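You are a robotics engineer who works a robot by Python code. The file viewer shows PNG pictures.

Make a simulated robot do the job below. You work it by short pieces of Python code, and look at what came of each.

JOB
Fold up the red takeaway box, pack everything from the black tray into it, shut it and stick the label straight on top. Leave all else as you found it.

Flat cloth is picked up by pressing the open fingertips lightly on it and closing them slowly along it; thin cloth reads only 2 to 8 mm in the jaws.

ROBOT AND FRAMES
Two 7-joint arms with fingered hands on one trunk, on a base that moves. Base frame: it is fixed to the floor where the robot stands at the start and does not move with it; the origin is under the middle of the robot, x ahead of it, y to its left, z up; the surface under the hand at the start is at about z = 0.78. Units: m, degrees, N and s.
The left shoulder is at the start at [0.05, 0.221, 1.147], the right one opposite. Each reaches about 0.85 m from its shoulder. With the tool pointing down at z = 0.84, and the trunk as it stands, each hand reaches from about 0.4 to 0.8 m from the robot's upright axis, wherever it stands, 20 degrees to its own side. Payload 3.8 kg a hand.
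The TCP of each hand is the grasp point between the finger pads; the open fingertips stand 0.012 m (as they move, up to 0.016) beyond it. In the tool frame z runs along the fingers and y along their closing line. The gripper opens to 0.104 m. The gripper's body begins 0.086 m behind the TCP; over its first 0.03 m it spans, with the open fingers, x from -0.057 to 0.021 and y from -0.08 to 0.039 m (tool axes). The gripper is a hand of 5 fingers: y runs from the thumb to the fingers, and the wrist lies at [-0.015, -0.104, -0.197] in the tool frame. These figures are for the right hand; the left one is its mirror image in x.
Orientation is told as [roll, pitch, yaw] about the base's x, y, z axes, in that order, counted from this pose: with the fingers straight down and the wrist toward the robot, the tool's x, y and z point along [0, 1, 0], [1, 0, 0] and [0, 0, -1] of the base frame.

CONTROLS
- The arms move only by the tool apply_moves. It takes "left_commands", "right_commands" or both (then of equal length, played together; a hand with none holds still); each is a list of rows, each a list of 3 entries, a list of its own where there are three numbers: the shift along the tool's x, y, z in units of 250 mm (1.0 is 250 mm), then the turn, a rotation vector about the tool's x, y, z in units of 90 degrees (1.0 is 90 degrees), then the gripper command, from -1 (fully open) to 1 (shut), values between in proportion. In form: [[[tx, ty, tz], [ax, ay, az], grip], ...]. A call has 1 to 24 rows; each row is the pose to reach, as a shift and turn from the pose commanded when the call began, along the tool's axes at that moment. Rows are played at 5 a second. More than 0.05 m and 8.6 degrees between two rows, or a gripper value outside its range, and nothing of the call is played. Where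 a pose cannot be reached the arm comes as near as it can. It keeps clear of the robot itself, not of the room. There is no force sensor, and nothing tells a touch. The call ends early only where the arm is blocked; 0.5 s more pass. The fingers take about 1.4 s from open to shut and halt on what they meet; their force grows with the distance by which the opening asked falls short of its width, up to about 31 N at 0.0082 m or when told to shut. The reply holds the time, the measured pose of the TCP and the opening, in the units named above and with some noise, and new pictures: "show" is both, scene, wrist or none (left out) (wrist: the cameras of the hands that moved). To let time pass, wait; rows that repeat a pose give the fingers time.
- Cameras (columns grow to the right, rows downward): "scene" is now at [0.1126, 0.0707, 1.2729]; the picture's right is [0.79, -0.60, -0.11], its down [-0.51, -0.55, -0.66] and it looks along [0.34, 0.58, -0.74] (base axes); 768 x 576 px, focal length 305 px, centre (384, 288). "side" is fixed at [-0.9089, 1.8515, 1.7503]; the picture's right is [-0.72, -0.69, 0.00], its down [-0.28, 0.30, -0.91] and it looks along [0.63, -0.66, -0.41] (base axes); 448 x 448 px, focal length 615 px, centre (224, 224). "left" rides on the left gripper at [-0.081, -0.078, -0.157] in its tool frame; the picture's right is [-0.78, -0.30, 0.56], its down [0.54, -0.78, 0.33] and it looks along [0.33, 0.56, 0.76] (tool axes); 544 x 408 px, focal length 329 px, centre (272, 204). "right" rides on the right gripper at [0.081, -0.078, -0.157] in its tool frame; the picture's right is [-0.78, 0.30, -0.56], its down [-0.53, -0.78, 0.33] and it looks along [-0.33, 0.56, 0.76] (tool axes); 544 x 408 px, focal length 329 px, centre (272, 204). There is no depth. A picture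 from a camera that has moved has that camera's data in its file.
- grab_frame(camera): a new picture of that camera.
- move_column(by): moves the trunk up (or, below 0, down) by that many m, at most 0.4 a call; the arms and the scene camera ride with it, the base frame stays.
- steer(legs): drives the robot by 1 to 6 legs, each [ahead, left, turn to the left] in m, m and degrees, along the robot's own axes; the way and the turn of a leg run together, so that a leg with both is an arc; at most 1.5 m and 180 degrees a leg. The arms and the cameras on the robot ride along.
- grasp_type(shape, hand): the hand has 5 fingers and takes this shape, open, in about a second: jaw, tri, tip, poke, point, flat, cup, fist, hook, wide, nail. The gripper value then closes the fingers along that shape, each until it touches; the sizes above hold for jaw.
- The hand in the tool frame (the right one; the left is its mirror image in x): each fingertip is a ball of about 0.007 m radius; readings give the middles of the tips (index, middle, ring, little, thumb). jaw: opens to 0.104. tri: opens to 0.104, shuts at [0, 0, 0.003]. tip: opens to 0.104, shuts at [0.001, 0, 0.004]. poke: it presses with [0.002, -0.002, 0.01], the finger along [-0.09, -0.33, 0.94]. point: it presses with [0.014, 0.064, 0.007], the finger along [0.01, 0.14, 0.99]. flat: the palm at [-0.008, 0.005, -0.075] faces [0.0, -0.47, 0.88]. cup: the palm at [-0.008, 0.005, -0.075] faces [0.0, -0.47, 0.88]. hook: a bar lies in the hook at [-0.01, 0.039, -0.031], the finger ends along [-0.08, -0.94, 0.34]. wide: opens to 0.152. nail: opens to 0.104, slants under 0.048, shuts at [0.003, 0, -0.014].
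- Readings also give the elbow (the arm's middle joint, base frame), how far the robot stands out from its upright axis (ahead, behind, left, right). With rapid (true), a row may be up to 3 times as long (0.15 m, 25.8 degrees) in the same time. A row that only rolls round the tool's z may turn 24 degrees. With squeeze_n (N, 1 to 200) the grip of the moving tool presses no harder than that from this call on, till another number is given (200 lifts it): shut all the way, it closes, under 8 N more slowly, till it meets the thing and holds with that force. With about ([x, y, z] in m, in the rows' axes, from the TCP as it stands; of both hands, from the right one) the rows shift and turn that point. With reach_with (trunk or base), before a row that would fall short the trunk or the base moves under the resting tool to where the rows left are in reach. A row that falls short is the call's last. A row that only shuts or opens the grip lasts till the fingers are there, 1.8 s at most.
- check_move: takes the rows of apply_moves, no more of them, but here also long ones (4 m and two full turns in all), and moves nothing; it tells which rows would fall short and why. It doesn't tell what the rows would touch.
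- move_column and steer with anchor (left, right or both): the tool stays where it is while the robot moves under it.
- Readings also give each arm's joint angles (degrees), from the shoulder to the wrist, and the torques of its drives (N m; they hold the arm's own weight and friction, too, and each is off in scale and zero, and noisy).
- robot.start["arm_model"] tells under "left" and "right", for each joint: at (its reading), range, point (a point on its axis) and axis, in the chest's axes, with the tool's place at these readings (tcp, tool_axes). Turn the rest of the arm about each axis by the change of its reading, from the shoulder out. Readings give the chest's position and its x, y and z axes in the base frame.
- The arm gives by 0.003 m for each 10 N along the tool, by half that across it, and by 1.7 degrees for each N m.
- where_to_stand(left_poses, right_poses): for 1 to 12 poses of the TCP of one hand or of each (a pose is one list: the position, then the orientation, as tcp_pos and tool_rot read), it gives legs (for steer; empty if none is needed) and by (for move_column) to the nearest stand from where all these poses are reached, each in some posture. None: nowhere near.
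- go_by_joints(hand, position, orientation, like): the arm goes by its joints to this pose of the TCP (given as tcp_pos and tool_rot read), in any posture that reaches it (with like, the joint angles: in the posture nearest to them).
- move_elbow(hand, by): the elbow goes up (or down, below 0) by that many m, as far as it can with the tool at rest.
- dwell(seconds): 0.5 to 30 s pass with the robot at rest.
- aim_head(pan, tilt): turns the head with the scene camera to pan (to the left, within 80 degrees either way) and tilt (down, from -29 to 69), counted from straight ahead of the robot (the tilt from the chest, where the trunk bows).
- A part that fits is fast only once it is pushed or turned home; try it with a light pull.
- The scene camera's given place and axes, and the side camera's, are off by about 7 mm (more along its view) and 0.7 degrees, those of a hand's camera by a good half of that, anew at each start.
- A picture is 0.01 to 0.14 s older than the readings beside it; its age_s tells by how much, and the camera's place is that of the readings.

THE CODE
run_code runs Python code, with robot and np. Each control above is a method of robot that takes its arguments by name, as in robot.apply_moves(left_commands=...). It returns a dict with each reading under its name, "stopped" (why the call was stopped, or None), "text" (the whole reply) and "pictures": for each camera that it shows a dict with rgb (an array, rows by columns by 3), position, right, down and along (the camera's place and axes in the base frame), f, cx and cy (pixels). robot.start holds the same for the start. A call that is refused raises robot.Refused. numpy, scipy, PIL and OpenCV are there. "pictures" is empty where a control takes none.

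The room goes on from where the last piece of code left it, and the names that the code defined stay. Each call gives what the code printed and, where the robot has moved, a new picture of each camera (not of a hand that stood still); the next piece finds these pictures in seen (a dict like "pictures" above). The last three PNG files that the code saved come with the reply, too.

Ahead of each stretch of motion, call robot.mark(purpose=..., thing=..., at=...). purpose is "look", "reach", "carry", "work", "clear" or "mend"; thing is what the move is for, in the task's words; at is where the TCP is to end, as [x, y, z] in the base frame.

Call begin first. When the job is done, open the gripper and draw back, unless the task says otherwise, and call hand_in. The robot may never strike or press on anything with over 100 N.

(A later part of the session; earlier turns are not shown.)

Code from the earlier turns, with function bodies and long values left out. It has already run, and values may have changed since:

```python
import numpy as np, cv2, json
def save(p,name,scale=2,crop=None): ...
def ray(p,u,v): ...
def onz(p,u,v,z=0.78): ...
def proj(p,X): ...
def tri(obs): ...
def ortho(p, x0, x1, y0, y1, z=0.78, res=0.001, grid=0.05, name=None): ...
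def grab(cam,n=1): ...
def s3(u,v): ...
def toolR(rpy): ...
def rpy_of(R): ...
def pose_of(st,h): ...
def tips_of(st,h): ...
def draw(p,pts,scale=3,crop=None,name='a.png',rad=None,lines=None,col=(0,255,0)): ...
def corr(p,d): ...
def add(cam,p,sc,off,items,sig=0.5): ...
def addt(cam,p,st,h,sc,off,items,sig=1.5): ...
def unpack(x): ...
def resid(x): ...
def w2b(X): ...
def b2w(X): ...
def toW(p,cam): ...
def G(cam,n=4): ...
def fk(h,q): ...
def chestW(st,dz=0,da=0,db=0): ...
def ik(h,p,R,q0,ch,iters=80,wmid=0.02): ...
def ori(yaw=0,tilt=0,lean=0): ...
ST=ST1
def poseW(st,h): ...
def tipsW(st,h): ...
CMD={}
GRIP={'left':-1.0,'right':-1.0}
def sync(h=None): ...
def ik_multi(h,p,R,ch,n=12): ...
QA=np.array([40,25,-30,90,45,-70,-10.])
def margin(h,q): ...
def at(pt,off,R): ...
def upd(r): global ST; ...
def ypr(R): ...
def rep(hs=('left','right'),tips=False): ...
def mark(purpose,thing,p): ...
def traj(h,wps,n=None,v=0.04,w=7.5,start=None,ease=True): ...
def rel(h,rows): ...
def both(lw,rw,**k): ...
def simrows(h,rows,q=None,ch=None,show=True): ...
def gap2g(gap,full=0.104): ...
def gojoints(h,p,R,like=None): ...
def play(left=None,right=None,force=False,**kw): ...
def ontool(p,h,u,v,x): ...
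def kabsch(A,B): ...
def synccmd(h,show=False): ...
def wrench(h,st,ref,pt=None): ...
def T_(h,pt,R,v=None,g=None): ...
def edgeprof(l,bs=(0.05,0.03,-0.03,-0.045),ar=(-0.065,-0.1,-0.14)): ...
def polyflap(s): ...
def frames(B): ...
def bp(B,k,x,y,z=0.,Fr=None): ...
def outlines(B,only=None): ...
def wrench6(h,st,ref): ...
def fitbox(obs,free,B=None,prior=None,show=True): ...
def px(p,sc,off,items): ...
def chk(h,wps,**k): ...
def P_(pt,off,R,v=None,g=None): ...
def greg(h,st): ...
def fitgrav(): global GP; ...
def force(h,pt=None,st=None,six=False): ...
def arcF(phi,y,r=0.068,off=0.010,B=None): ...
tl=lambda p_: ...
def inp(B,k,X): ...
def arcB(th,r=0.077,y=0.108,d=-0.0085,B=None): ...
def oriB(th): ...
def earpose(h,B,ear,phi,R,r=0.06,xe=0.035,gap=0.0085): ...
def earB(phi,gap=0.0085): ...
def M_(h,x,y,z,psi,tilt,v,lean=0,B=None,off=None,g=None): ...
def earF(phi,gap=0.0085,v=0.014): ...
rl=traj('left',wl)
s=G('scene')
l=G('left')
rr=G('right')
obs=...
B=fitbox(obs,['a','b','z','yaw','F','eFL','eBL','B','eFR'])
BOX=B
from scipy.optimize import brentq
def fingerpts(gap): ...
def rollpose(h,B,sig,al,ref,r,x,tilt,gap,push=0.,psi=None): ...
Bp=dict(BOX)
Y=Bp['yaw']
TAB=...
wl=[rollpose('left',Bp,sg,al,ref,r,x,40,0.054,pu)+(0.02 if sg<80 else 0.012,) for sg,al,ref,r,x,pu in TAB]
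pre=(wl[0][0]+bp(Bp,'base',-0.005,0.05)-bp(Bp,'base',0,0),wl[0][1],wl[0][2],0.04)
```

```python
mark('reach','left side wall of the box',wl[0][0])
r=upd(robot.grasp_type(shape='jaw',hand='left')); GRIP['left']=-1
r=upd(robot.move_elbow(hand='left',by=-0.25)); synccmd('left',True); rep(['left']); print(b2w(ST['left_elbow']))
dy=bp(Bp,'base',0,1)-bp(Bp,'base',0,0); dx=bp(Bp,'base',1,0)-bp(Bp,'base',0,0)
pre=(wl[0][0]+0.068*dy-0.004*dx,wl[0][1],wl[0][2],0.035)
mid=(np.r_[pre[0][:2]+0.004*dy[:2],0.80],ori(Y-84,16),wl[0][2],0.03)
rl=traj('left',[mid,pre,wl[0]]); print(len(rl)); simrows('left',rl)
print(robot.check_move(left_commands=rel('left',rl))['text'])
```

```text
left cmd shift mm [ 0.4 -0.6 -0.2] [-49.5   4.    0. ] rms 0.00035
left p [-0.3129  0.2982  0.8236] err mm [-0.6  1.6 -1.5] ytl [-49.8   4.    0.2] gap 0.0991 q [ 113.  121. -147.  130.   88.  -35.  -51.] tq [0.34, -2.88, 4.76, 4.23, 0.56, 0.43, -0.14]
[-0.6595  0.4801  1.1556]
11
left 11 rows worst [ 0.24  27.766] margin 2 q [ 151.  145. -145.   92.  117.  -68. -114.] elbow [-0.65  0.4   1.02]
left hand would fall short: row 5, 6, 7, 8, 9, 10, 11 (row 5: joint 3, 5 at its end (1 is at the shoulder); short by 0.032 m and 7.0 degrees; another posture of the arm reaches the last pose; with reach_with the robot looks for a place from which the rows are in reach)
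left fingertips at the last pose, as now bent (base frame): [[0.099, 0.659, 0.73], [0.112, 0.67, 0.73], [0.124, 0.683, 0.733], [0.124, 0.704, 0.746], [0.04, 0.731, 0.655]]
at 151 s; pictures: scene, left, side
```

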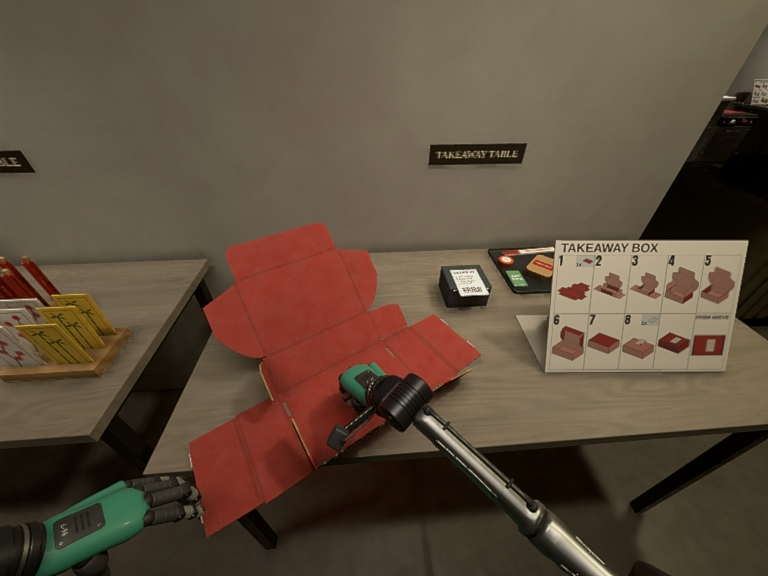

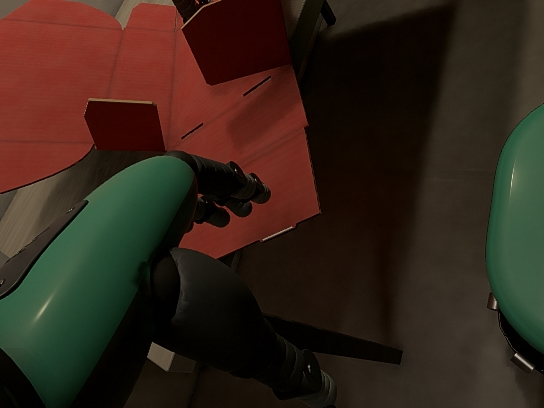

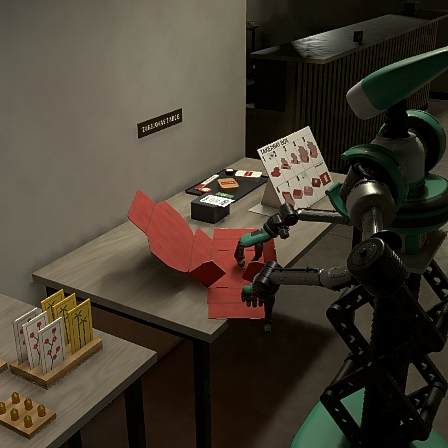

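```python
q0=np.array(ST['left_joint angles']); ch=chestW(ST)
QL=QA['left'] if isinstance(QA,dict) else QA
def jpath(h,q0,q1,n=10):
    for t in np.linspace(0,1,n+1):
        q=q0+(q1-q0)*t; x,Rr,pts,axs=fk(h,q); p=ch[0]+ch[1]@x; R=ch[1]@Rr
        tip=p+R@[0,0.06,0.004]
        print(round(t,1),p.round(3),inp(Bp,'base',tip).round(3),ypr(R),(ch[0]+ch[1]@pts[3]).round(2))
for tgt in (pre,(pre[0]+[0,0,0.12]+0.01*dy,ori(Y-86,25))):
    q1,e,pts=ik('left',tgt[0],tgt[1],QL,ch,iters=150); print(q1.round(0),e)
    jpath('left',q0,q1)
```

```text
[ -23.   31.   11.   71.  124.  -77. -124.] (np.float64(1.2560548521418162e-05), np.float64(0.007239389796478971))
0.0 [-0.311  0.298  0.824] [-0.056  0.302  0.043] [-49.7   4.    0.3] [-0.66  0.48  1.15]
0.1 [-0.308  0.371  0.822] [-0.026  0.362  0.029] [-59.1  -7.4   4.7] [-0.63  0.5   1.19]
0.2 [-0.283  0.405  0.829] [0.003 0.381 0.029] [-70.3 -14.6   6. ] [-0.58  0.51  1.22]
0.3 [-0.247  0.4    0.831] [0.022 0.363 0.029] [-81.  -16.8   5.7] [-0.54  0.51  1.21]
0.4 [-0.213  0.366  0.825] [0.025 0.319 0.025] [-89.9 -14.    5.2] [-0.5   0.51  1.19]
0.5 [-0.19   0.316  0.813] [0.013 0.267 0.02 ] [-95.8  -7.    5.5] [-0.47  0.5   1.16]
0.6 [-0.18   0.269  0.8  ] [-0.005  0.221  0.018] [-97.6   3.    6.5] [-0.46  0.48  1.11]
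0.7 [-0.183  0.238  0.785] [-0.021  0.196  0.014] [-94.5  14.7   7.4] [-0.48  0.46  1.06]
0.8 [-0.199  0.234  0.763] [-0.03   0.2    0.004] [-86.6  26.3   6.8] [-0.51  0.43  1.02]
0.9 [-0.239  0.259  0.732] [-0.039  0.241 -0.018] [-74.7  35.6   4. ] [-0.57  0.41  1.  ]
1.0 [-0.313  0.309  0.695] [-0.062  0.322 -0.051] [-59.6  40.   -0. ] [-0.63  0.37  0.99]
[-48.  35.  30. 113. 113. -61. -93.] (np.float64(3.216861946403207e-05), np.float64(0.006125088176655557))
0.0 [-0.311  0.298  0.824] [-0.056  0.302  0.043] [-49.7   4.    0.3] [-0.66  0.48  1.15]
0.1 [-0.311  0.345  0.833] [-0.041  0.342  0.041] [-59.1  -5.4   4.5] [-0.63  0.5   1.2 ]
0.2 [-0.294  0.35   0.841] [-0.035  0.34   0.044] [-70.6 -10.8   5.7] [-0.59  0.51  1.22]
0.3 [-0.274  0.319  0.843] [-0.044  0.305  0.046] [-81.6 -11.2   5.3] [-0.54  0.52  1.22]
0.4 [-0.259  0.264  0.841] [-0.068  0.253  0.048] [-90.4  -6.9   5.1] [-0.51  0.51  1.19]
0.5 [-0.252  0.203  0.843] [-0.098  0.2    0.058] [-95.2   0.9   5.7] [-0.49  0.5   1.15]
0.6 [-0.249  0.156  0.85 ] [-0.12   0.158  0.076] [-95.2  10.4   6.7] [-0.49  0.49  1.11]
0.7 [-0.244  0.139  0.857] [-0.12   0.141  0.092] [-90.1  19.7   6.8] [-0.52  0.47  1.07]
0.8 [-0.244  0.162  0.854] [-0.1    0.158  0.095] [-80.8  26.5   5.1] [-0.58  0.45  1.04]
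0.9 [-0.263  0.224  0.836] [-0.072  0.218  0.08 ] [-68.8  28.7   2.2] [-0.64  0.43  1.04]
1.0 [-0.318  0.318  0.815] [-0.058  0.324  0.055] [-55.6  25.   -0. ] [-0.71  0.4   1.06]
at 151 s; pictures: none, as the robot has not moved
```

```python
HP=np.array([[0,0.062,0.004],[0.045,0.06,-0.015],[0,-0.062,0.002],[0.02,0.07,-0.03],[-0.081,-0.078,-0.157],[0.0,-0.06,-0.08]])
def clear(q0,q1):
    m=9
    for t in np.linspace(0,1,21):
        q=q0+(q1-q0)*t; x,Rr,pts,axs=fk('left',q); p=ch[0]+ch[1]@x; R=ch[1]@Rr
        X=HP@R.T+p; Xb=inp(Bp,'base',X)
        def dbox(P,lo,hi): return np.linalg.norm(np.maximum(np.maximum(np.array(lo)-P,P-np.array(hi)),0),axis=1).min()
        m=min(m,dbox(Xb,[-0.092,0,-0.003],[0.092,0.312,0.003]),dbox(Xb,[-0.13,-0.1,0],[0.15,0.15,0.11]),dbox(X,[-0.202,-1,0.5],[0.5,0.39,0.78]),dbox(X,[-0.16,0.55,0.5],[0.5,1,0.78]))
    return m
best=[]
for ddy in (0,0.03,0.06):
  for ddz in (0.04,0.08,0.12):
    for til in (10,25,35):
      for ps in (-75,-90):
        tg=(pre[0]+[0,0,ddz]+ddy*dy,ori(Y+ps,til))
        q1,e,pts=ik('left',tg[0],tg[1],QL,ch,iters=100)
        best.append((round(clear(q0,q1),3),ddy,ddz,til,ps,q1.round(0).tolist(),round(e[0],3)))
for b in sorted(best,reverse=True)[:25]: print(b)
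```

```text
(np.float64(0.007), 0.03, 0.08, 10, -90, [-50.0, 45.0, 25.0, 113.0, 101.0, -54.0, -85.0], np.float64(0.0))
(np.float64(0.006), 0.06, 0.08, 10, -90, [-51.0, 42.0, 29.0, 110.0, 103.0, -59.0, -90.0], np.float64(0.0))
(np.float64(0.004), 0.06, 0.08, 25, -90, [-44.0, 36.0, 29.0, 99.0, 116.0, -70.0, -105.0], np.float64(0.0))
(np.float64(0.003), 0.03, 0.08, 35, -90, [-38.0, 33.0, 25.0, 93.0, 122.0, -74.0, -110.0], np.float64(0.0))
(np.float64(0.002), 0.06, 0.12, 35, -90, [-42.0, 32.0, 34.0, 97.0, 122.0, -80.0, -106.0], np.float64(0.0))
(np.float64(0.001), 0.06, 0.08, 35, -90, [-39.0, 33.0, 28.0, 90.0, 123.0, -79.0, -112.0], np.float64(0.0))
(np.float64(0.001), 0.03, 0.08, 25, -90, [-43.0, 37.0, 25.0, 102.0, 115.0, -66.0, -102.0], np.float64(0.0))
(np.float64(0.001), 0, 0.12, 10, -90, [-50.0, 45.0, 28.0, 121.0, 97.0, -55.0, -75.0], np.float64(0.0))
(np.float64(0.0), 0.06, 0.12, 35, -75, [-48.0, 23.0, 37.0, 105.0, 122.0, -68.0, -103.0], np.float64(0.0))
(np.float64(0.0), 0.06, 0.12, 25, -75, [-53.0, 27.0, 37.0, 112.0, 114.0, -61.0, -94.0], np.float64(0.0))
(np.float64(0.0), 0.06, 0.12, 25, -90, [-46.0, 34.0, 35.0, 106.0, 114.0, -73.0, -99.0], np.float64(0.0))
(np.float64(0.0), 0.06, 0.12, 10, -75, [-57.0, 33.0, 38.0, 122.0, 97.0, -54.0, -75.0], np.float64(0.0))
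(np.float64(0.0), 0.06, 0.12, 10, -90, [-52.0, 39.0, 36.0, 116.0, 100.0, -66.0, -84.0], np.float64(0.0))
(np.float64(0.0), 0.06, 0.08, 35, -75, [-45.0, 25.0, 32.0, 97.0, 124.0, -67.0, -110.0], np.float64(0.0))
(np.float64(0.0), 0.06, 0.08, 25, -75, [-50.0, 28.0, 32.0, 105.0, 116.0, -59.0, -100.0], np.float64(0.0))
(np.float64(0.0), 0.06, 0.08, 10, -75, [-57.0, 38.0, 30.0, 115.0, 100.0, -47.0, -80.0], np.float64(0.0))
(np.float64(0.0), 0.06, 0.04, 35, -75, [-40.0, 26.0, 27.0, 88.0, 125.0, -67.0, -116.0], np.float64(0.0))
(np.float64(0.0), 0.06, 0.04, 35, -90, [-33.0, 34.0, 22.0, 80.0, 123.0, -79.0, -118.0], np.float64(0.0))
(np.float64(0.0), 0.06, 0.04, 25, -75, [-46.0, 30.0, 26.0, 97.0, 118.0, -57.0, -107.0], np.float64(0.0))
(np.float64(0.0), 0.06, 0.04, 25, -90, [-40.0, 37.0, 22.0, 91.0, 118.0, -69.0, -111.0], np.float64(0.0))
(np.float64(0.0), 0.06, 0.04, 10, -75, [-54.0, 42.0, 23.0, 108.0, 105.0, -42.0, -87.0], np.float64(0.0))
(np.float64(0.0), 0.06, 0.04, 10, -90, [-47.0, 45.0, 21.0, 103.0, 106.0, -54.0, -96.0], np.float64(0.0))
(np.float64(0.0), 0.03, 0.12, 35, -75, [-48.0, 23.0, 33.0, 108.0, 121.0, -63.0, -102.0], np.float64(0.0))
(np.float64(0.0), 0.03, 0.12, 35, -90, [-42.0, 32.0, 31.0, 101.0, 121.0, -75.0, -104.0], np.float64(0.0))
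(np.float64(0.0), 0.03, 0.12, 25, -75, [-53.0, 29.0, 33.0, 116.0, 113.0, -55.0, -92.0], np.float64(0.0))
at 151 s; pictures: none, as the robot has not moved
```

```python
best=[]
for ddy in (0,0.03):
  for ddz in (0.08,0.12,0.16):
    for til in (4,15):
      for ps in (-80,-92):
        tg=(pre[0]+[0,0,ddz]+ddy*dy,ori(Y+ps,til))
        for seed in ([-50,85,10,125,130,-15,-80],[-45,70,10,120,115,-35,-80],[-20,80,-20,120,130,-15,-80]):
            q1,e,pts=ik('left',tg[0],tg[1],np.array(seed,float),ch,iters=40,wmid=0.0)
            if e[0]>0.002 or q1[1]>100 or q1[5]>-12 or margin('left',q1)<5: continue
            dev=max(np.linalg.norm(ch[0]+ch[1]@fk('left',q0+(q1-q0)*t)[0]-(CMD['left'][0]*(1-t)+tg[0]*t)) for t in np.linspace(0,1,11))
            best.append((float(round(clear(q0,q1),3)),float(round(dev,3)),ddy,ddz,til,ps,q1.round(0).tolist()))
for b in sorted(best,reverse=True)[:20]: print(b)
```

```text
(0.023, 0.113, 0, 0.12, 15, -92, [-60.0, 58.0, 28.0, 117.0, 118.0, -45.0, -90.0])
(0.008, 0.113, 0.03, 0.08, 15, -92, [-55.0, 56.0, 22.0, 109.0, 121.0, -48.0, -99.0])
(0.007, 0.1, 0.03, 0.08, 15, -92, [-59.0, 60.0, 22.0, 109.0, 127.0, -44.0, -102.0])
(0.003, 0.095, 0, 0.08, 15, -92, [-52.0, 59.0, 17.0, 111.0, 119.0, -43.0, -95.0])
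(0.003, 0.081, 0, 0.08, 15, -92, [-55.0, 64.0, 17.0, 111.0, 127.0, -39.0, -99.0])
(0.0, 0.154, 0.03, 0.08, 15, -80, [-60.0, 50.0, 25.0, 113.0, 118.0, -39.0, -93.0])
(0.0, 0.131, 0, 0.08, 15, -80, [-58.0, 54.0, 20.0, 116.0, 116.0, -33.0, -88.0])
(0.0, 0.115, 0, 0.08, 15, -80, [-61.0, 59.0, 20.0, 116.0, 124.0, -29.0, -93.0])
(0.0, 0.081, 0, 0.08, 4, -92, [-60.0, 70.0, 20.0, 117.0, 107.0, -33.0, -76.0])
at 151 s; pictures: none, as the robot has not moved
```

```python
best=[]
for ddx in (0,0.04):
 for ddy in (0,0.03):
  for ddz in (0.14,0.18):
    for til in (12,25):
      for ps in (-92,-104):
        tg=(pre[0]+[0,0,ddz]+ddy*dy+ddx*dx,ori(Y+ps,til))
        for seed in ([-45,70,10,120,115,-35,-80],[-40,50,20,120,110,-55,-80]):
            q1,e,pts=ik('left',tg[0],tg[1],np.array(seed,float),ch,iters=40,wmid=0.0)
            if e[0]>0.002 or q1[1]>100 or q1[5]>-12 or margin('left',q1)<8: continue
            dev=max(np.linalg.norm(ch[0]+ch[1]@fk('left',q0+(q1-q0)*t)[0]-(CMD['left'][0]*(1-t)+tg[0]*t)) for t in np.linspace(0,1,11))
            best.append((float(round(clear(q0,q1),3)),float(round(dev,3)),ddx,ddy,ddz,til,ps,q1.round(0).tolist()))
for b in sorted(best,reverse=True)[:24]: print(b)
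```

```text
(0.04, 0.127, 0, 0.03, 0.14, 25, -104, [-45.0, 47.0, 29.0, 106.0, 120.0, -75.0, -101.0])
(0.04, 0.125, 0, 0.03, 0.14, 12, -104, [-51.0, 52.0, 33.0, 115.0, 109.0, -67.0, -90.0])
(0.04, 0.119, 0, 0.03, 0.18, 25, -104, [-58.0, 54.0, 38.0, 111.0, 130.0, -70.0, -101.0])
(0.04, 0.113, 0.04, 0.03, 0.18, 25, -104, [-41.0, 52.0, 32.0, 104.0, 123.0, -78.0, -96.0])
(0.04, 0.109, 0.04, 0.03, 0.18, 12, -104, [-46.0, 56.0, 36.0, 113.0, 113.0, -72.0, -86.0])
(0.04, 0.105, 0, 0, 0.18, 25, -104, [-55.0, 57.0, 34.0, 114.0, 129.0, -65.0, -98.0])
(0.04, 0.104, 0.04, 0.03, 0.14, 25, -104, [-36.0, 52.0, 24.0, 98.0, 122.0, -76.0, -101.0])
(0.04, 0.102, 0.04, 0, 0.18, 25, -104, [-38.0, 53.0, 28.0, 106.0, 122.0, -74.0, -93.0])
(0.04, 0.099, 0.04, 0.03, 0.14, 12, -104, [-43.0, 56.0, 28.0, 108.0, 111.0, -69.0, -90.0])
(0.04, 0.094, 0.04, 0, 0.14, 25, -104, [-33.0, 52.0, 20.0, 101.0, 120.0, -72.0, -98.0])
(0.04, 0.092, 0.04, 0, 0.18, 12, -104, [-43.0, 59.0, 31.0, 115.0, 111.0, -68.0, -82.0])
(0.04, 0.091, 0.04, 0.03, 0.18, 12, -104, [-58.0, 63.0, 40.0, 113.0, 121.0, -64.0, -90.0])
(0.04, 0.09, 0.04, 0, 0.14, 12, -92, [-57.0, 64.0, 31.0, 115.0, 117.0, -47.0, -83.0])
(0.04, 0.089, 0.04, 0.03, 0.18, 25, -104, [-50.0, 60.0, 33.0, 104.0, 132.0, -71.0, -101.0])
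(0.04, 0.084, 0.04, 0, 0.14, 25, -104, [-40.0, 62.0, 18.0, 101.0, 131.0, -65.0, -104.0])
(0.04, 0.084, 0.04, 0, 0.14, 12, -104, [-39.0, 58.0, 22.0, 110.0, 110.0, -65.0, -86.0])
(0.04, 0.084, 0.04, 0, 0.14, 12, -104, [-49.0, 69.0, 25.0, 110.0, 121.0, -55.0, -91.0])
(0.04, 0.083, 0.04, 0.03, 0.14, 25, -104, [-44.0, 61.0, 23.0, 98.0, 132.0, -69.0, -106.0])
(0.04, 0.081, 0.04, 0.03, 0.14, 12, -104, [-53.0, 66.0, 30.0, 108.0, 122.0, -60.0, -95.0])
(0.04, 0.078, 0.04, 0, 0.18, 25, -104, [-47.0, 62.0, 29.0, 106.0, 132.0, -66.0, -99.0])
(0.04, 0.078, 0.04, 0, 0.18, 12, -104, [-55.0, 67.0, 36.0, 115.0, 120.0, -60.0, -86.0])
(0.039, 0.107, 0, 0, 0.14, 12, -104, [-48.0, 54.0, 28.0, 117.0, 107.0, -63.0, -86.0])
(0.038, 0.1, 0, 0.03, 0.14, 25, -104, [-53.0, 56.0, 29.0, 106.0, 130.0, -67.0, -106.0])
(0.036, 0.122, 0.04, 0.03, 0.14, 25, -92, [-51.0, 54.0, 29.0, 104.0, 130.0, -60.0, -101.0])
at 151 s; pictures: none, as the robot has not moved
```

```python
tg=(pre[0]+[0,0,0.14]+0.04*dx,ori(Y-104,25))
mark('reach','left side wall of the box',tg[0])
r=gojoints('left',tg[0],tg[1],like=[-38,58,19,101,127,-68,-102]); synccmd('left',True); rep(['left','right'])
pre=(wl[0][0]+0.068*dy-0.004*dx,wl[0][1],wl[0][2],0.035)
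mid=(np.r_[pre[0][:2]+0.002*dy[:2],0.785],ori(Y-95,32),wl[0][2],0.03)
rl=traj('left',[mid,pre,wl[0]]); print(len(rl)); simrows('left',rl)
print(robot.check_move(left_commands=rel('left',rl))['text'])
for p,R,g in rl:
    P,_=fingerpts((1-g)/2*0.104); X=(P[1:]+[0.043,0,0])@R.T+p; print(inp(Bp,'base',X)[1].round(3),X[1].round(3))
```

```text
left cmd shift mm [ 0.9 -0.3  1.2] [-73.6  25.   -0. ] rms 0.00041
left p [-0.279   0.3294  0.8342] err mm [-0.9  0.3 -1.2] ytl [-73.7  25.2   0. ] gap 0.0991 q [-35.  55.  20. 101. 124. -70. -99.] tq [2.19, 7.69, 5.72, 3.91, 1.08, -0.15, -0.09]
right p [-0.1051  0.0187  0.7953] err mm [ 2.8  2.8 14.3] ytl [31.3  8.8  0.4] gap 0.0091 q [ 15.  16. -40. 102.  10. -55.  14.] tq [-2.77, 4.9, -1.66, -0.82, 0.1, -2.07, -0.5]
11
left 11 rows worst [0.    0.004] margin 31 q [ -18.   16.   19.   77.  105.  -79. -115.] elbow [-0.62  0.31  0.95]
every row is in reach
left fingertips at the last pose, as now bent (base frame): [[0.099, 0.659, 0.73], [0.112, 0.67, 0.73], [0.124, 0.683, 0.733], [0.124, 0.704, 0.746], [0.04, 0.731, 0.655]]
[0.002 0.31  0.089] [-0.227  0.289  0.87 ]
[-0.006  0.316  0.072] [-0.237  0.291  0.854]
[-0.014  0.323  0.055] [-0.247  0.292  0.837]
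[-0.023  0.329  0.037] [-0.258  0.293  0.818]
[-0.021  0.332  0.006] [-0.258  0.296  0.788]
[-0.02   0.334 -0.024] [-0.258  0.299  0.758]
[-0.019  0.331 -0.046] [-0.255  0.297  0.735]
[-0.018  0.313 -0.046] [-0.245  0.282  0.735]
[-0.017  0.295 -0.046] [-0.235  0.267  0.735]
[-0.015  0.276 -0.046] [-0.225  0.251  0.735]
[-0.015  0.268 -0.046] [-0.22   0.244  0.735]
at 156 s; pictures: scene, left, side
```

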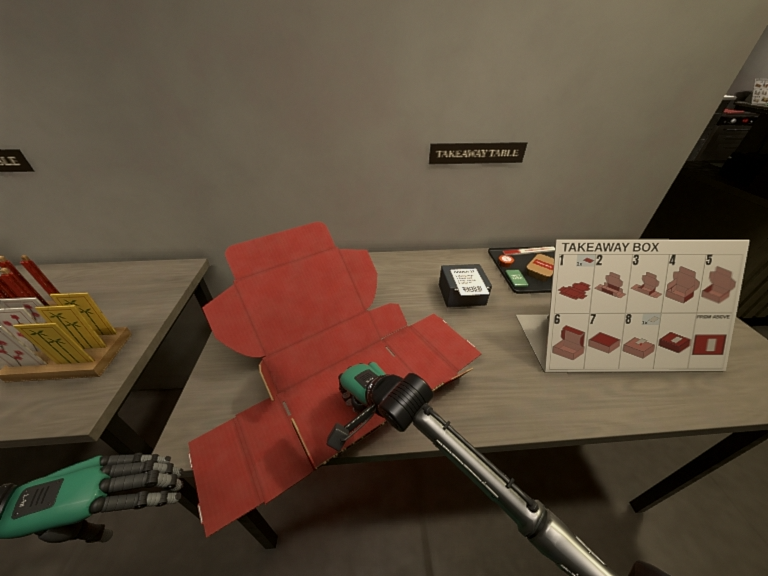

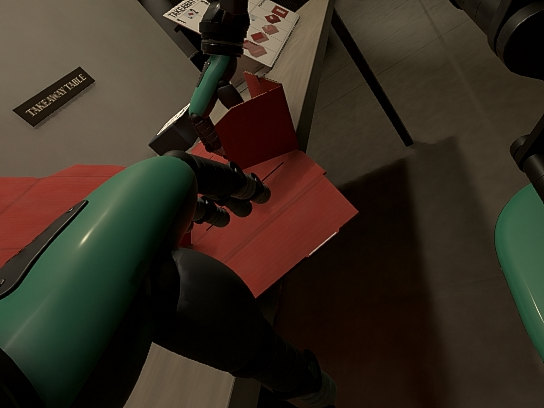

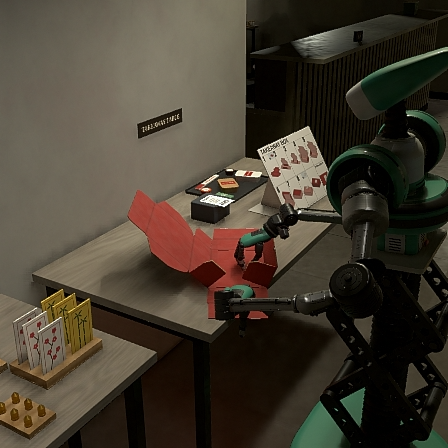

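```python
TAB=[(0,0,2,0.040,-0.064,-0.010),(15,6,2,0.040,-0.064,0),(30,8,2,0.04,-0.058,0),(45,8,2,0.042,-0.05,0),(60,8,2,0.05,-0.04,0),(75,8,2,0.06,-0.028,0),(88,10,2,0.066,-0.018,0)]
wl=[rollpose('left',Bp,sg,al,ref,r,x,40,0.054,pu)+(0.02,) for sg,al,ref,r,x,pu in TAB]
pre=(wl[0][0]+0.066*dy+0.002*dx,wl[0][1],wl[0][2],0.035)
mid=(np.r_[pre[0][:2]+0.004*dy[:2],0.785],ori(Y-95,32),wl[0][2],0.03)
rl=traj('left',[mid,pre,wl[0]])
mark('reach','left side wall of the box',rl[-1][0])
ok=play(left=rl)
rep(['left']); print(force('left'))
if ok and np.abs(poseW(ST,'left')[0]-CMD['left'][0]).max()<0.005:
    rl=traj('left',wl[1:]); print(len(rl))
    mark('work','fold up the left side wall of the box',rl[-1][0])
    play(left=rl)
    rep(['left','right']); print(force('right'),force('left'))
s=G('scene');sd=G('side');l=G('left');rr=G('right')
save(s,'s.png',3,(100,170,520,576)); save(rr,'rr.png',2); save(sd,'sd.png',5,(130,130,340,330))
```

```text
left p [-0.28    0.2488  0.696 ] err mm [-0.2 -0.5 -1. ] ytl [-59.6  40.1   0. ] gap 0.0541 q [ -22.   29.    4.   79.  123.  -67. -121.] tq [2.01, 5.48, 2.95, 4.75, 0.95, -0.65, -0.02]
[ 0.7  0.2 -0.4]
15
left p [-0.1771  0.1622  0.8977] err mm [-1.4 -0.6 -0.4] ytl [-59.6  40.1   0. ] gap 0.0545 q [-16.  46.  -2. 115. 116. -42. -80.] tq [5.07, 5.33, 4.51, 5.54, 0.83, 0.34, -0.07]
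right p [-0.1051  0.0185  0.7953] err mm [ 2.8  2.6 14.3] ytl [31.2  8.8  0.2] gap 0.0091 q [ 15.  16. -40. 102.  10. -55.  14.] tq [-2.49, 5.16, -1.8, -1.01, 0.24, -1.94, -0.49]
[ 0.4 -1.  22.3] [-1.1  1.3  0.4]
at 162 s; pictures: scene, left, side, s.png, rr.png, sd.png
```

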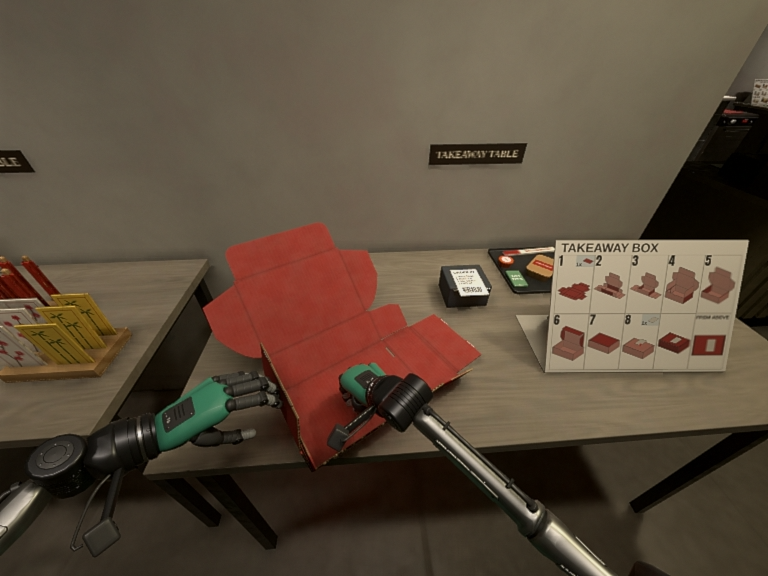

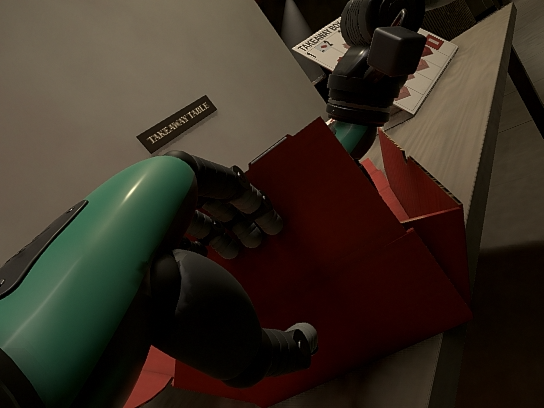

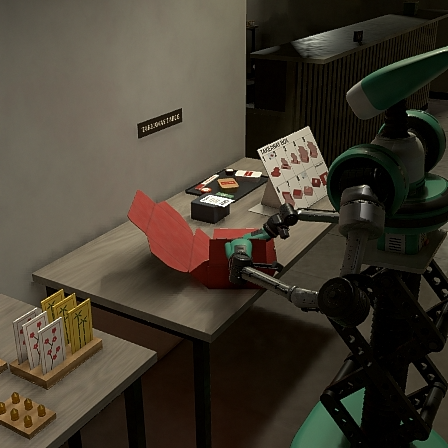

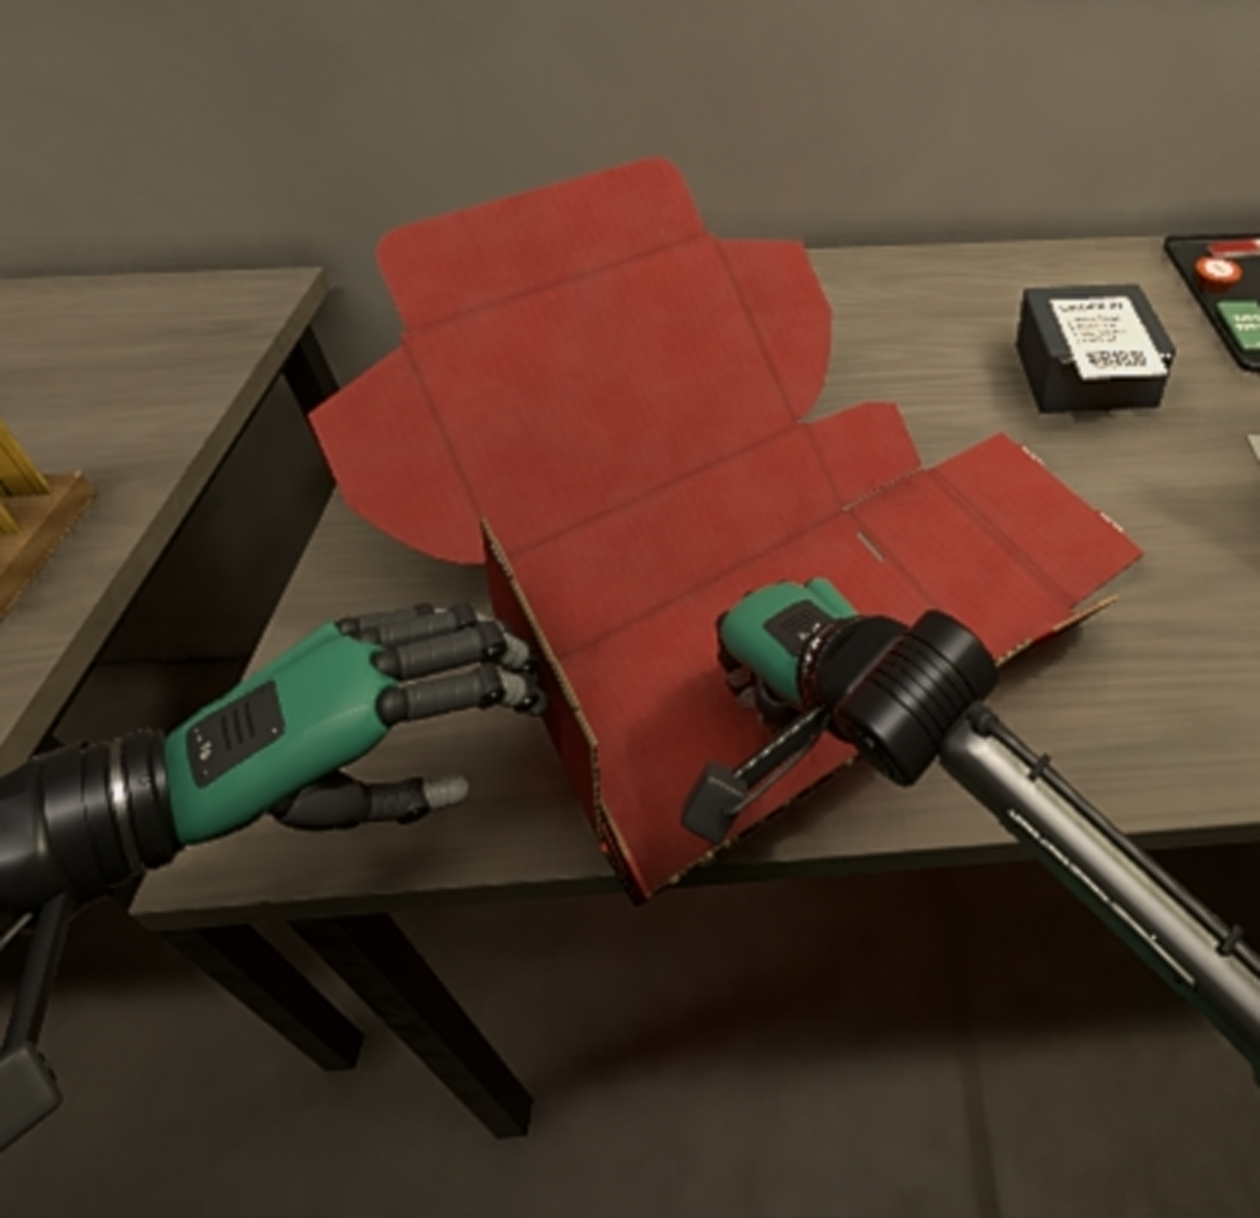

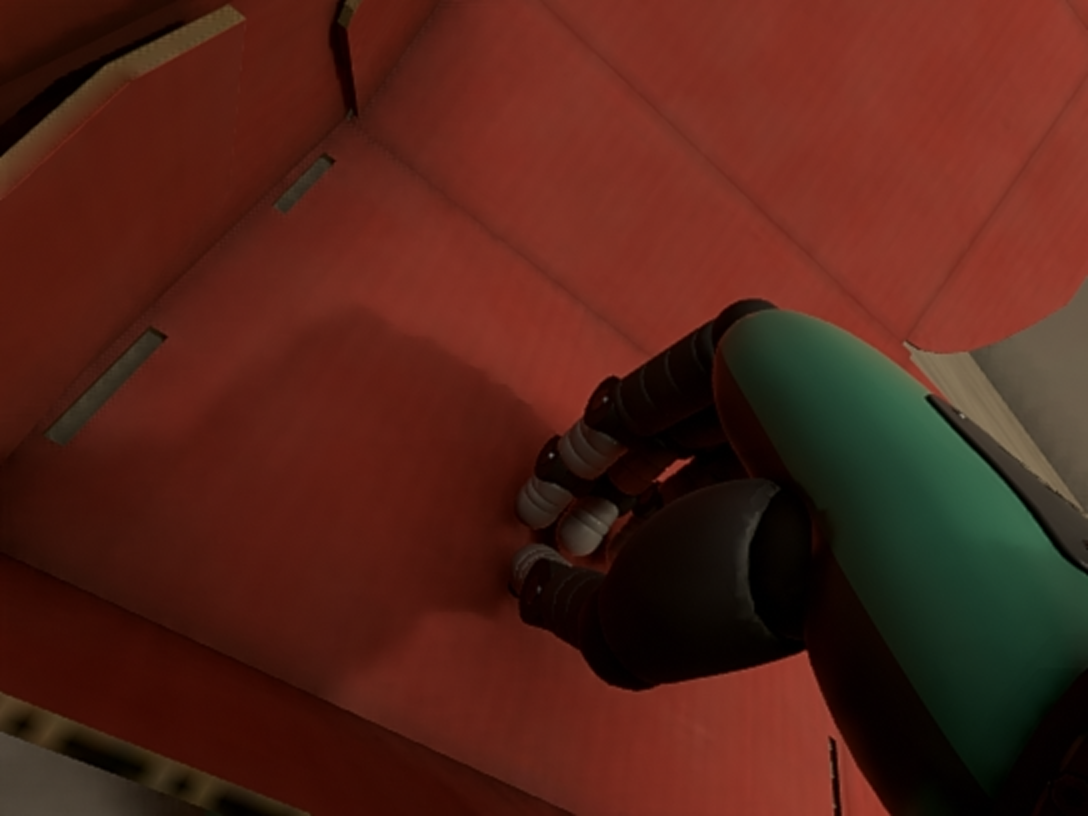

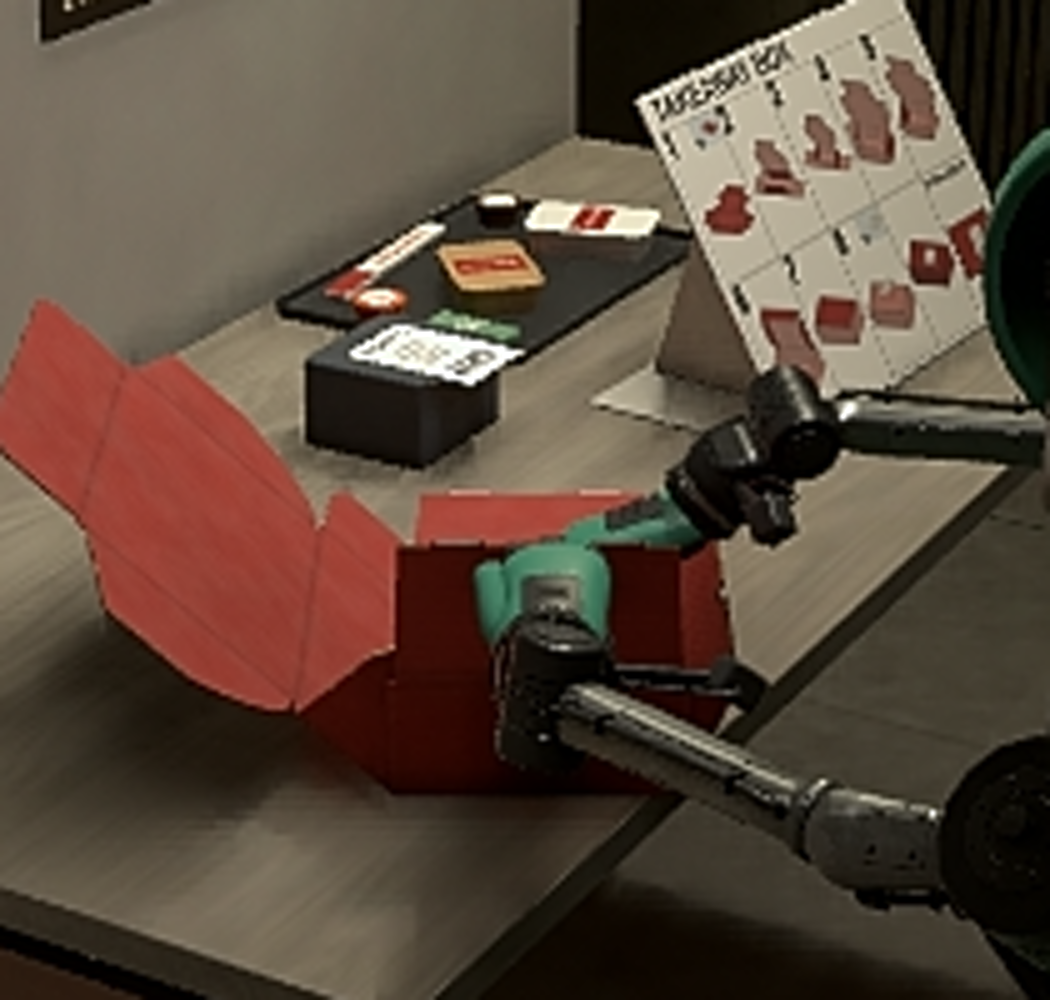

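```python
obs=px(s,3,(100,170),[('IL',.0853,.0807,484,518),('IL',-.0853,.0807,596,744),('IR',.0853,-.0807,1002,432),('IR',-.0853,-.0807,1144,552),('F',-.082,.135,646,900),('fL',.1465,.073,308,414),('fR',.1465,-.073,803,240)])
obs+=px(rr,2,(0,0),[('eFL',-.0637,.087,235,14),('base',.049,.1314,305,184),('base',-.049,.1314,108,385)])
obs+=px(l,1,(0,0),[('IL',-.0853,.0807,320,118),('SL',-.092,.083,413,229,-0.0015),('SL',-.092,0,472,318,-0.0015),('SL',.092,0,174,388,-0.0015),('F',-.082,.135,461,206)])
obs+=px(sd,5,(130,130),[('IL',.0853,.0807,399,546),('IL',-.0853,.0807,679,546)])
BOX.update(SL=85,TL=8,IL=8)
B=fitbox(obs,['a','b','z','yaw','F','eFL','B','SL','TL','IL'],prior={'TL':(8,3)}); BOX=B
draw(l,[],2,None,'l.png',lines=outlines(B,['SL','TL','IL','F','eFL']))
print(inp(B,'IL',tipsW(ST,'left')).round(4))
```

```text
{'a': -0.0707, 'b': 0.0222, 'z': 0.7846, 'yaw': 29.6736, 'F': 64.1817, 'eFL': 92.1241, 'B': 43.3725, 'SL': 80.3492, 'TL': 3.763, 'IL': 22.924} res 82.6 [ 1.8 -1.5  0.6 -2.3  1.2 -0.2  1.1  0.4  0.6  0.7  1.8 -2.5 -0.2  0.4  8.5 -9.8  4.4 -6.3  2.4 -8.6 -5.9 -1.5 -4.5  6.  -4.2 -1.  82.6 19.   2.1 -5.4 -0.8 -0.8 -0.4
 -0.8 -1.4]
[[-0.0278  0.0425 -0.0064]
 [-0.0115  0.0431 -0.0063]
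 [ 0.0054  0.045  -0.0092]
 [ 0.0206  0.0543 -0.0182]
 [-0.023  -0.0153 -0.045 ]]
at 162 s; pictures: l.png
```

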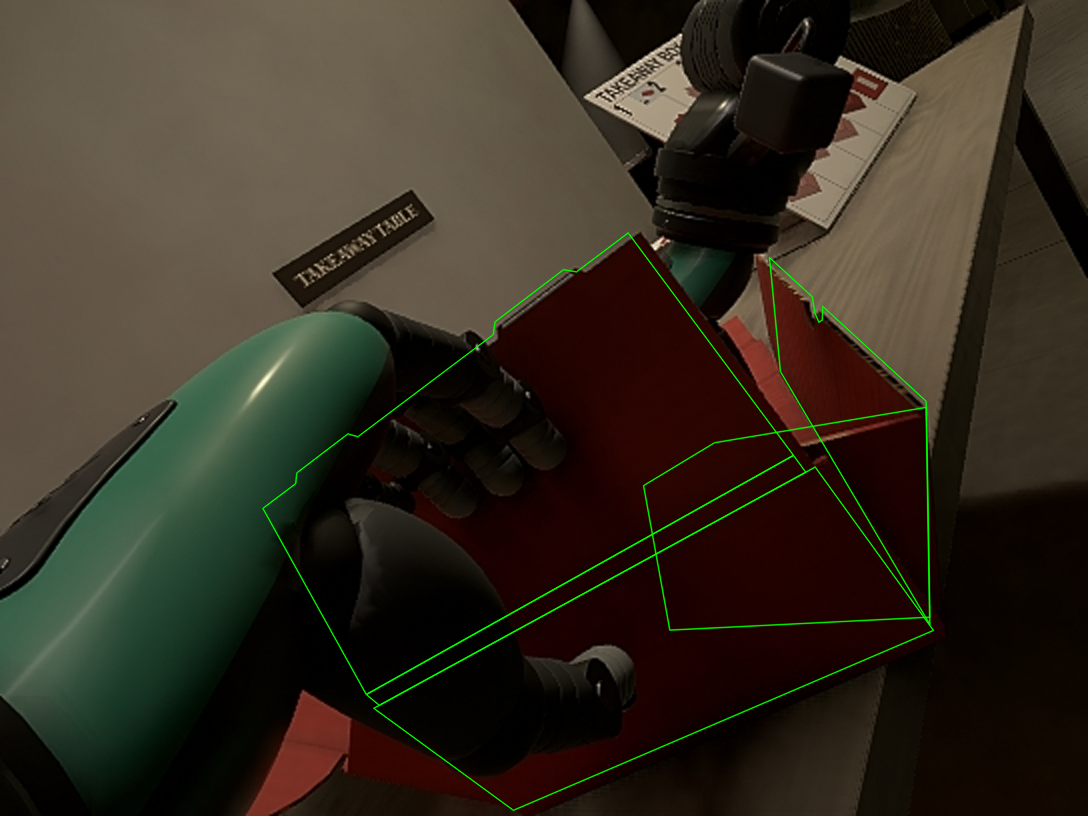

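```python
obs=[o for o in obs if not(o[1]=='SL' and o[2]==.092)]
B=fitbox(obs,['a','b','z','yaw','F','eFL','B','SL','TL','IL'],prior={'TL':(8,3)}); BOX=B
print(inp(B,'IL',tipsW(ST,'left')).round(4))
im=(np.clip((l['rgb']/255.)**0.55,0,1)*255).astype(np.uint8); l2=dict(l); l2['rgb']=im
draw(l2,[],2,None,'l.png',lines=outlines(B,['SL','TL','IL','F','eFL']))
```

```text
{'a': -0.0708, 'b': 0.0219, 'z': 0.7803, 'yaw': 30.4376, 'F': 67.3628, 'eFL': 89.8834, 'B': 46.7046, 'SL': 84.7828, 'TL': 7.2796, 'IL': 7.6342} res 2.3 [ 0.3  0.4  0.4 -0.3 -0.2  0.3 -0.1  0.3  1.3 -0.6  0.4 -0.4  0.1  0.2 -1.2  1.5  0.1 -0.9 -0.1 -0.1 -2.2 -2.  -1.3  2.3  1.1  0.5 -0.6 -1.6 -0.2  0.   0.3 -0.3 -0.2]
[[-0.0256  0.045  -0.0092]
 [-0.0093  0.0456 -0.0088]
 [ 0.0076  0.0479 -0.0113]
 [ 0.0229  0.0582 -0.0188]
 [-0.0201 -0.0074 -0.0549]]
at 162 s; pictures: l.png
```

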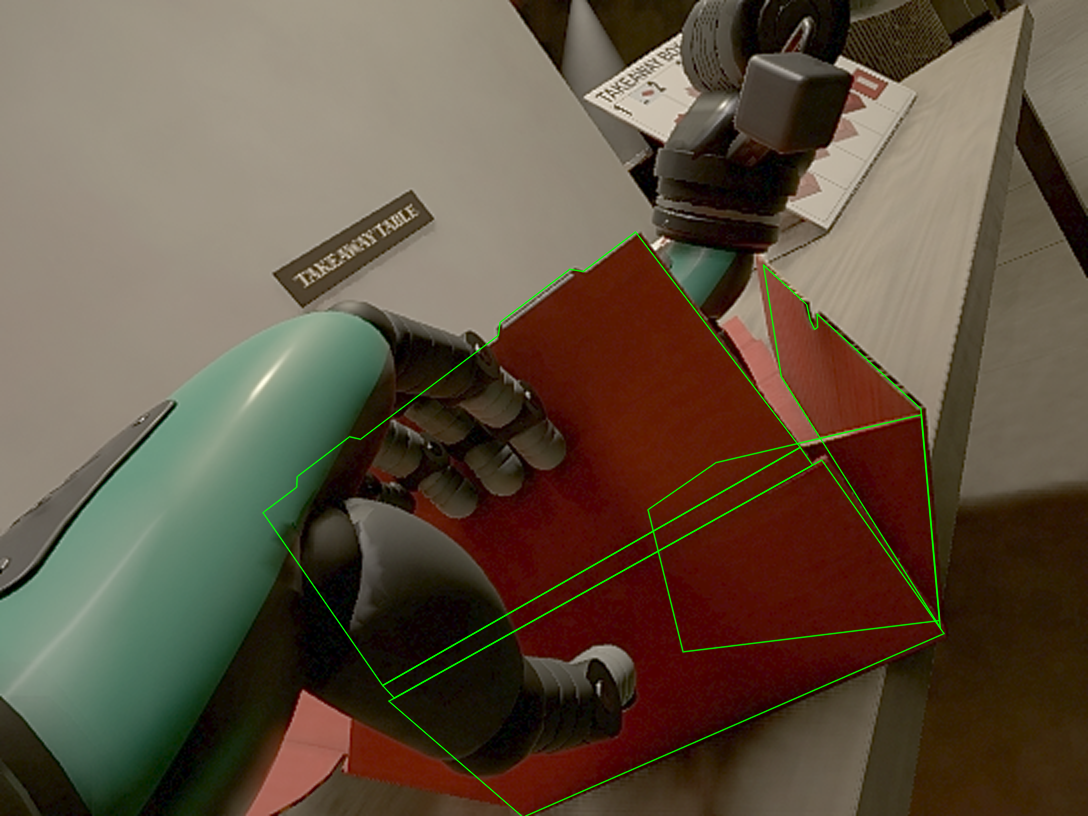

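```python
Bp=dict(BOX); Bp.update(roll=0,pitch=0,z=0.781); Y=Bp['yaw']
def Ipt(h,B,sig,al,r,push=0.):
    sd_='L' if h=='left' else 'R'; sy=1 if h=='left' else -1
    B2=dict(B); B2['S'+sd_]=sig; B2['T'+sd_]=al/2; B2['I'+sd_]=al/2
    X=inp(B,'base',bp(B2,'I'+sd_,0,sy*r,-0.0088+push)); return np.array([sy*X[1],X[2]])
def twopt(h,B,Fy,Ty,x,v=0.01,squeeze=0.):
    sy=1 if h=='left' else -1; Fy=np.asarray(Fy);Ty=np.asarray(Ty); d=Fy-Ty
    tilt=np.degrees(np.arctan2(d[1],-d[0])); gap=np.linalg.norm(d)-0.015; R=ori(B['yaw']-sy*90,tilt)
    m=(Fy+Ty)/2; return (bp(B,'base',x,sy*m[0],m[1])-R@[0,-0.0005,0.0035],R,gap2g(max(gap-squeeze,0)),v)
def fix(Fy,tilt=40,gap=0.054): return Fy+(gap+0.015)*np.array([np.cos(np.radians(tilt)),-np.sin(np.radians(tilt))])
wl=[]
for sg,al,r,pu in [(90,22,0.054,0),(92,34,0.058,0),(92,47,0.057,0.001),(91,60,0.049,0.002)]:
    Fy=Ipt('left',Bp,sg,al,r,pu); Ty=fix(Fy,gap=0.055); print(Fy.round(4),Ty.round(4)); wl.append(twopt('left',Bp,Fy,Ty,-0.015,0.01))
rl=traj('left',wl); print(len(rl))
mark('work','roll the left inner wall over the ears',rl[-1][0])
play(left=rl)
rep(['left','right']); print(force('right'),force('left'))
s=G('scene');sd=G('side');l=G('left');rr=G('right')
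def br(p,g=0.55):
    q=dict(p); q['rgb']=(np.clip((p['rgb']/255.)**g,0,1)*255).astype(np.uint8); return q
save(s,'s.png',4,(190,300,430,500)); save(br(rr),'rr.png',2); save(br(l),'l.png',2)
```

```text
[0.1246 0.1432] [0.1782 0.0982]
[0.1059 0.1417] [0.1595 0.0967]
[0.0942 0.1325] [0.1478 0.0876]
[0.0934 0.1187] [0.147  0.0737]
9
left p [-0.1454  0.1197  0.8815] err mm [0.2 0.2 1.3] ytl [-59.5  40.4   0. ] gap 0.0546 q [ -5.  41. -13. 110. 109. -39. -77.] tq [5.42, 5.18, 3.31, 5.02, 0.31, 0.22, -0.08]
right p [-0.1052  0.0186  0.7958] err mm [ 2.7  2.7 14.8] ytl [31.2  8.9  0.2] gap 0.0073 q [ 15.  16. -40. 102.  10. -55.  14.] tq [-2.76, 4.87, -2.08, -1.51, 0.19, -2.1, -0.48]
[ 0.2 -1.  23.4] [-0.8  1.2  3.4]
at 164 s; pictures: scene, left, side, s.png, rr.png, l.png
```

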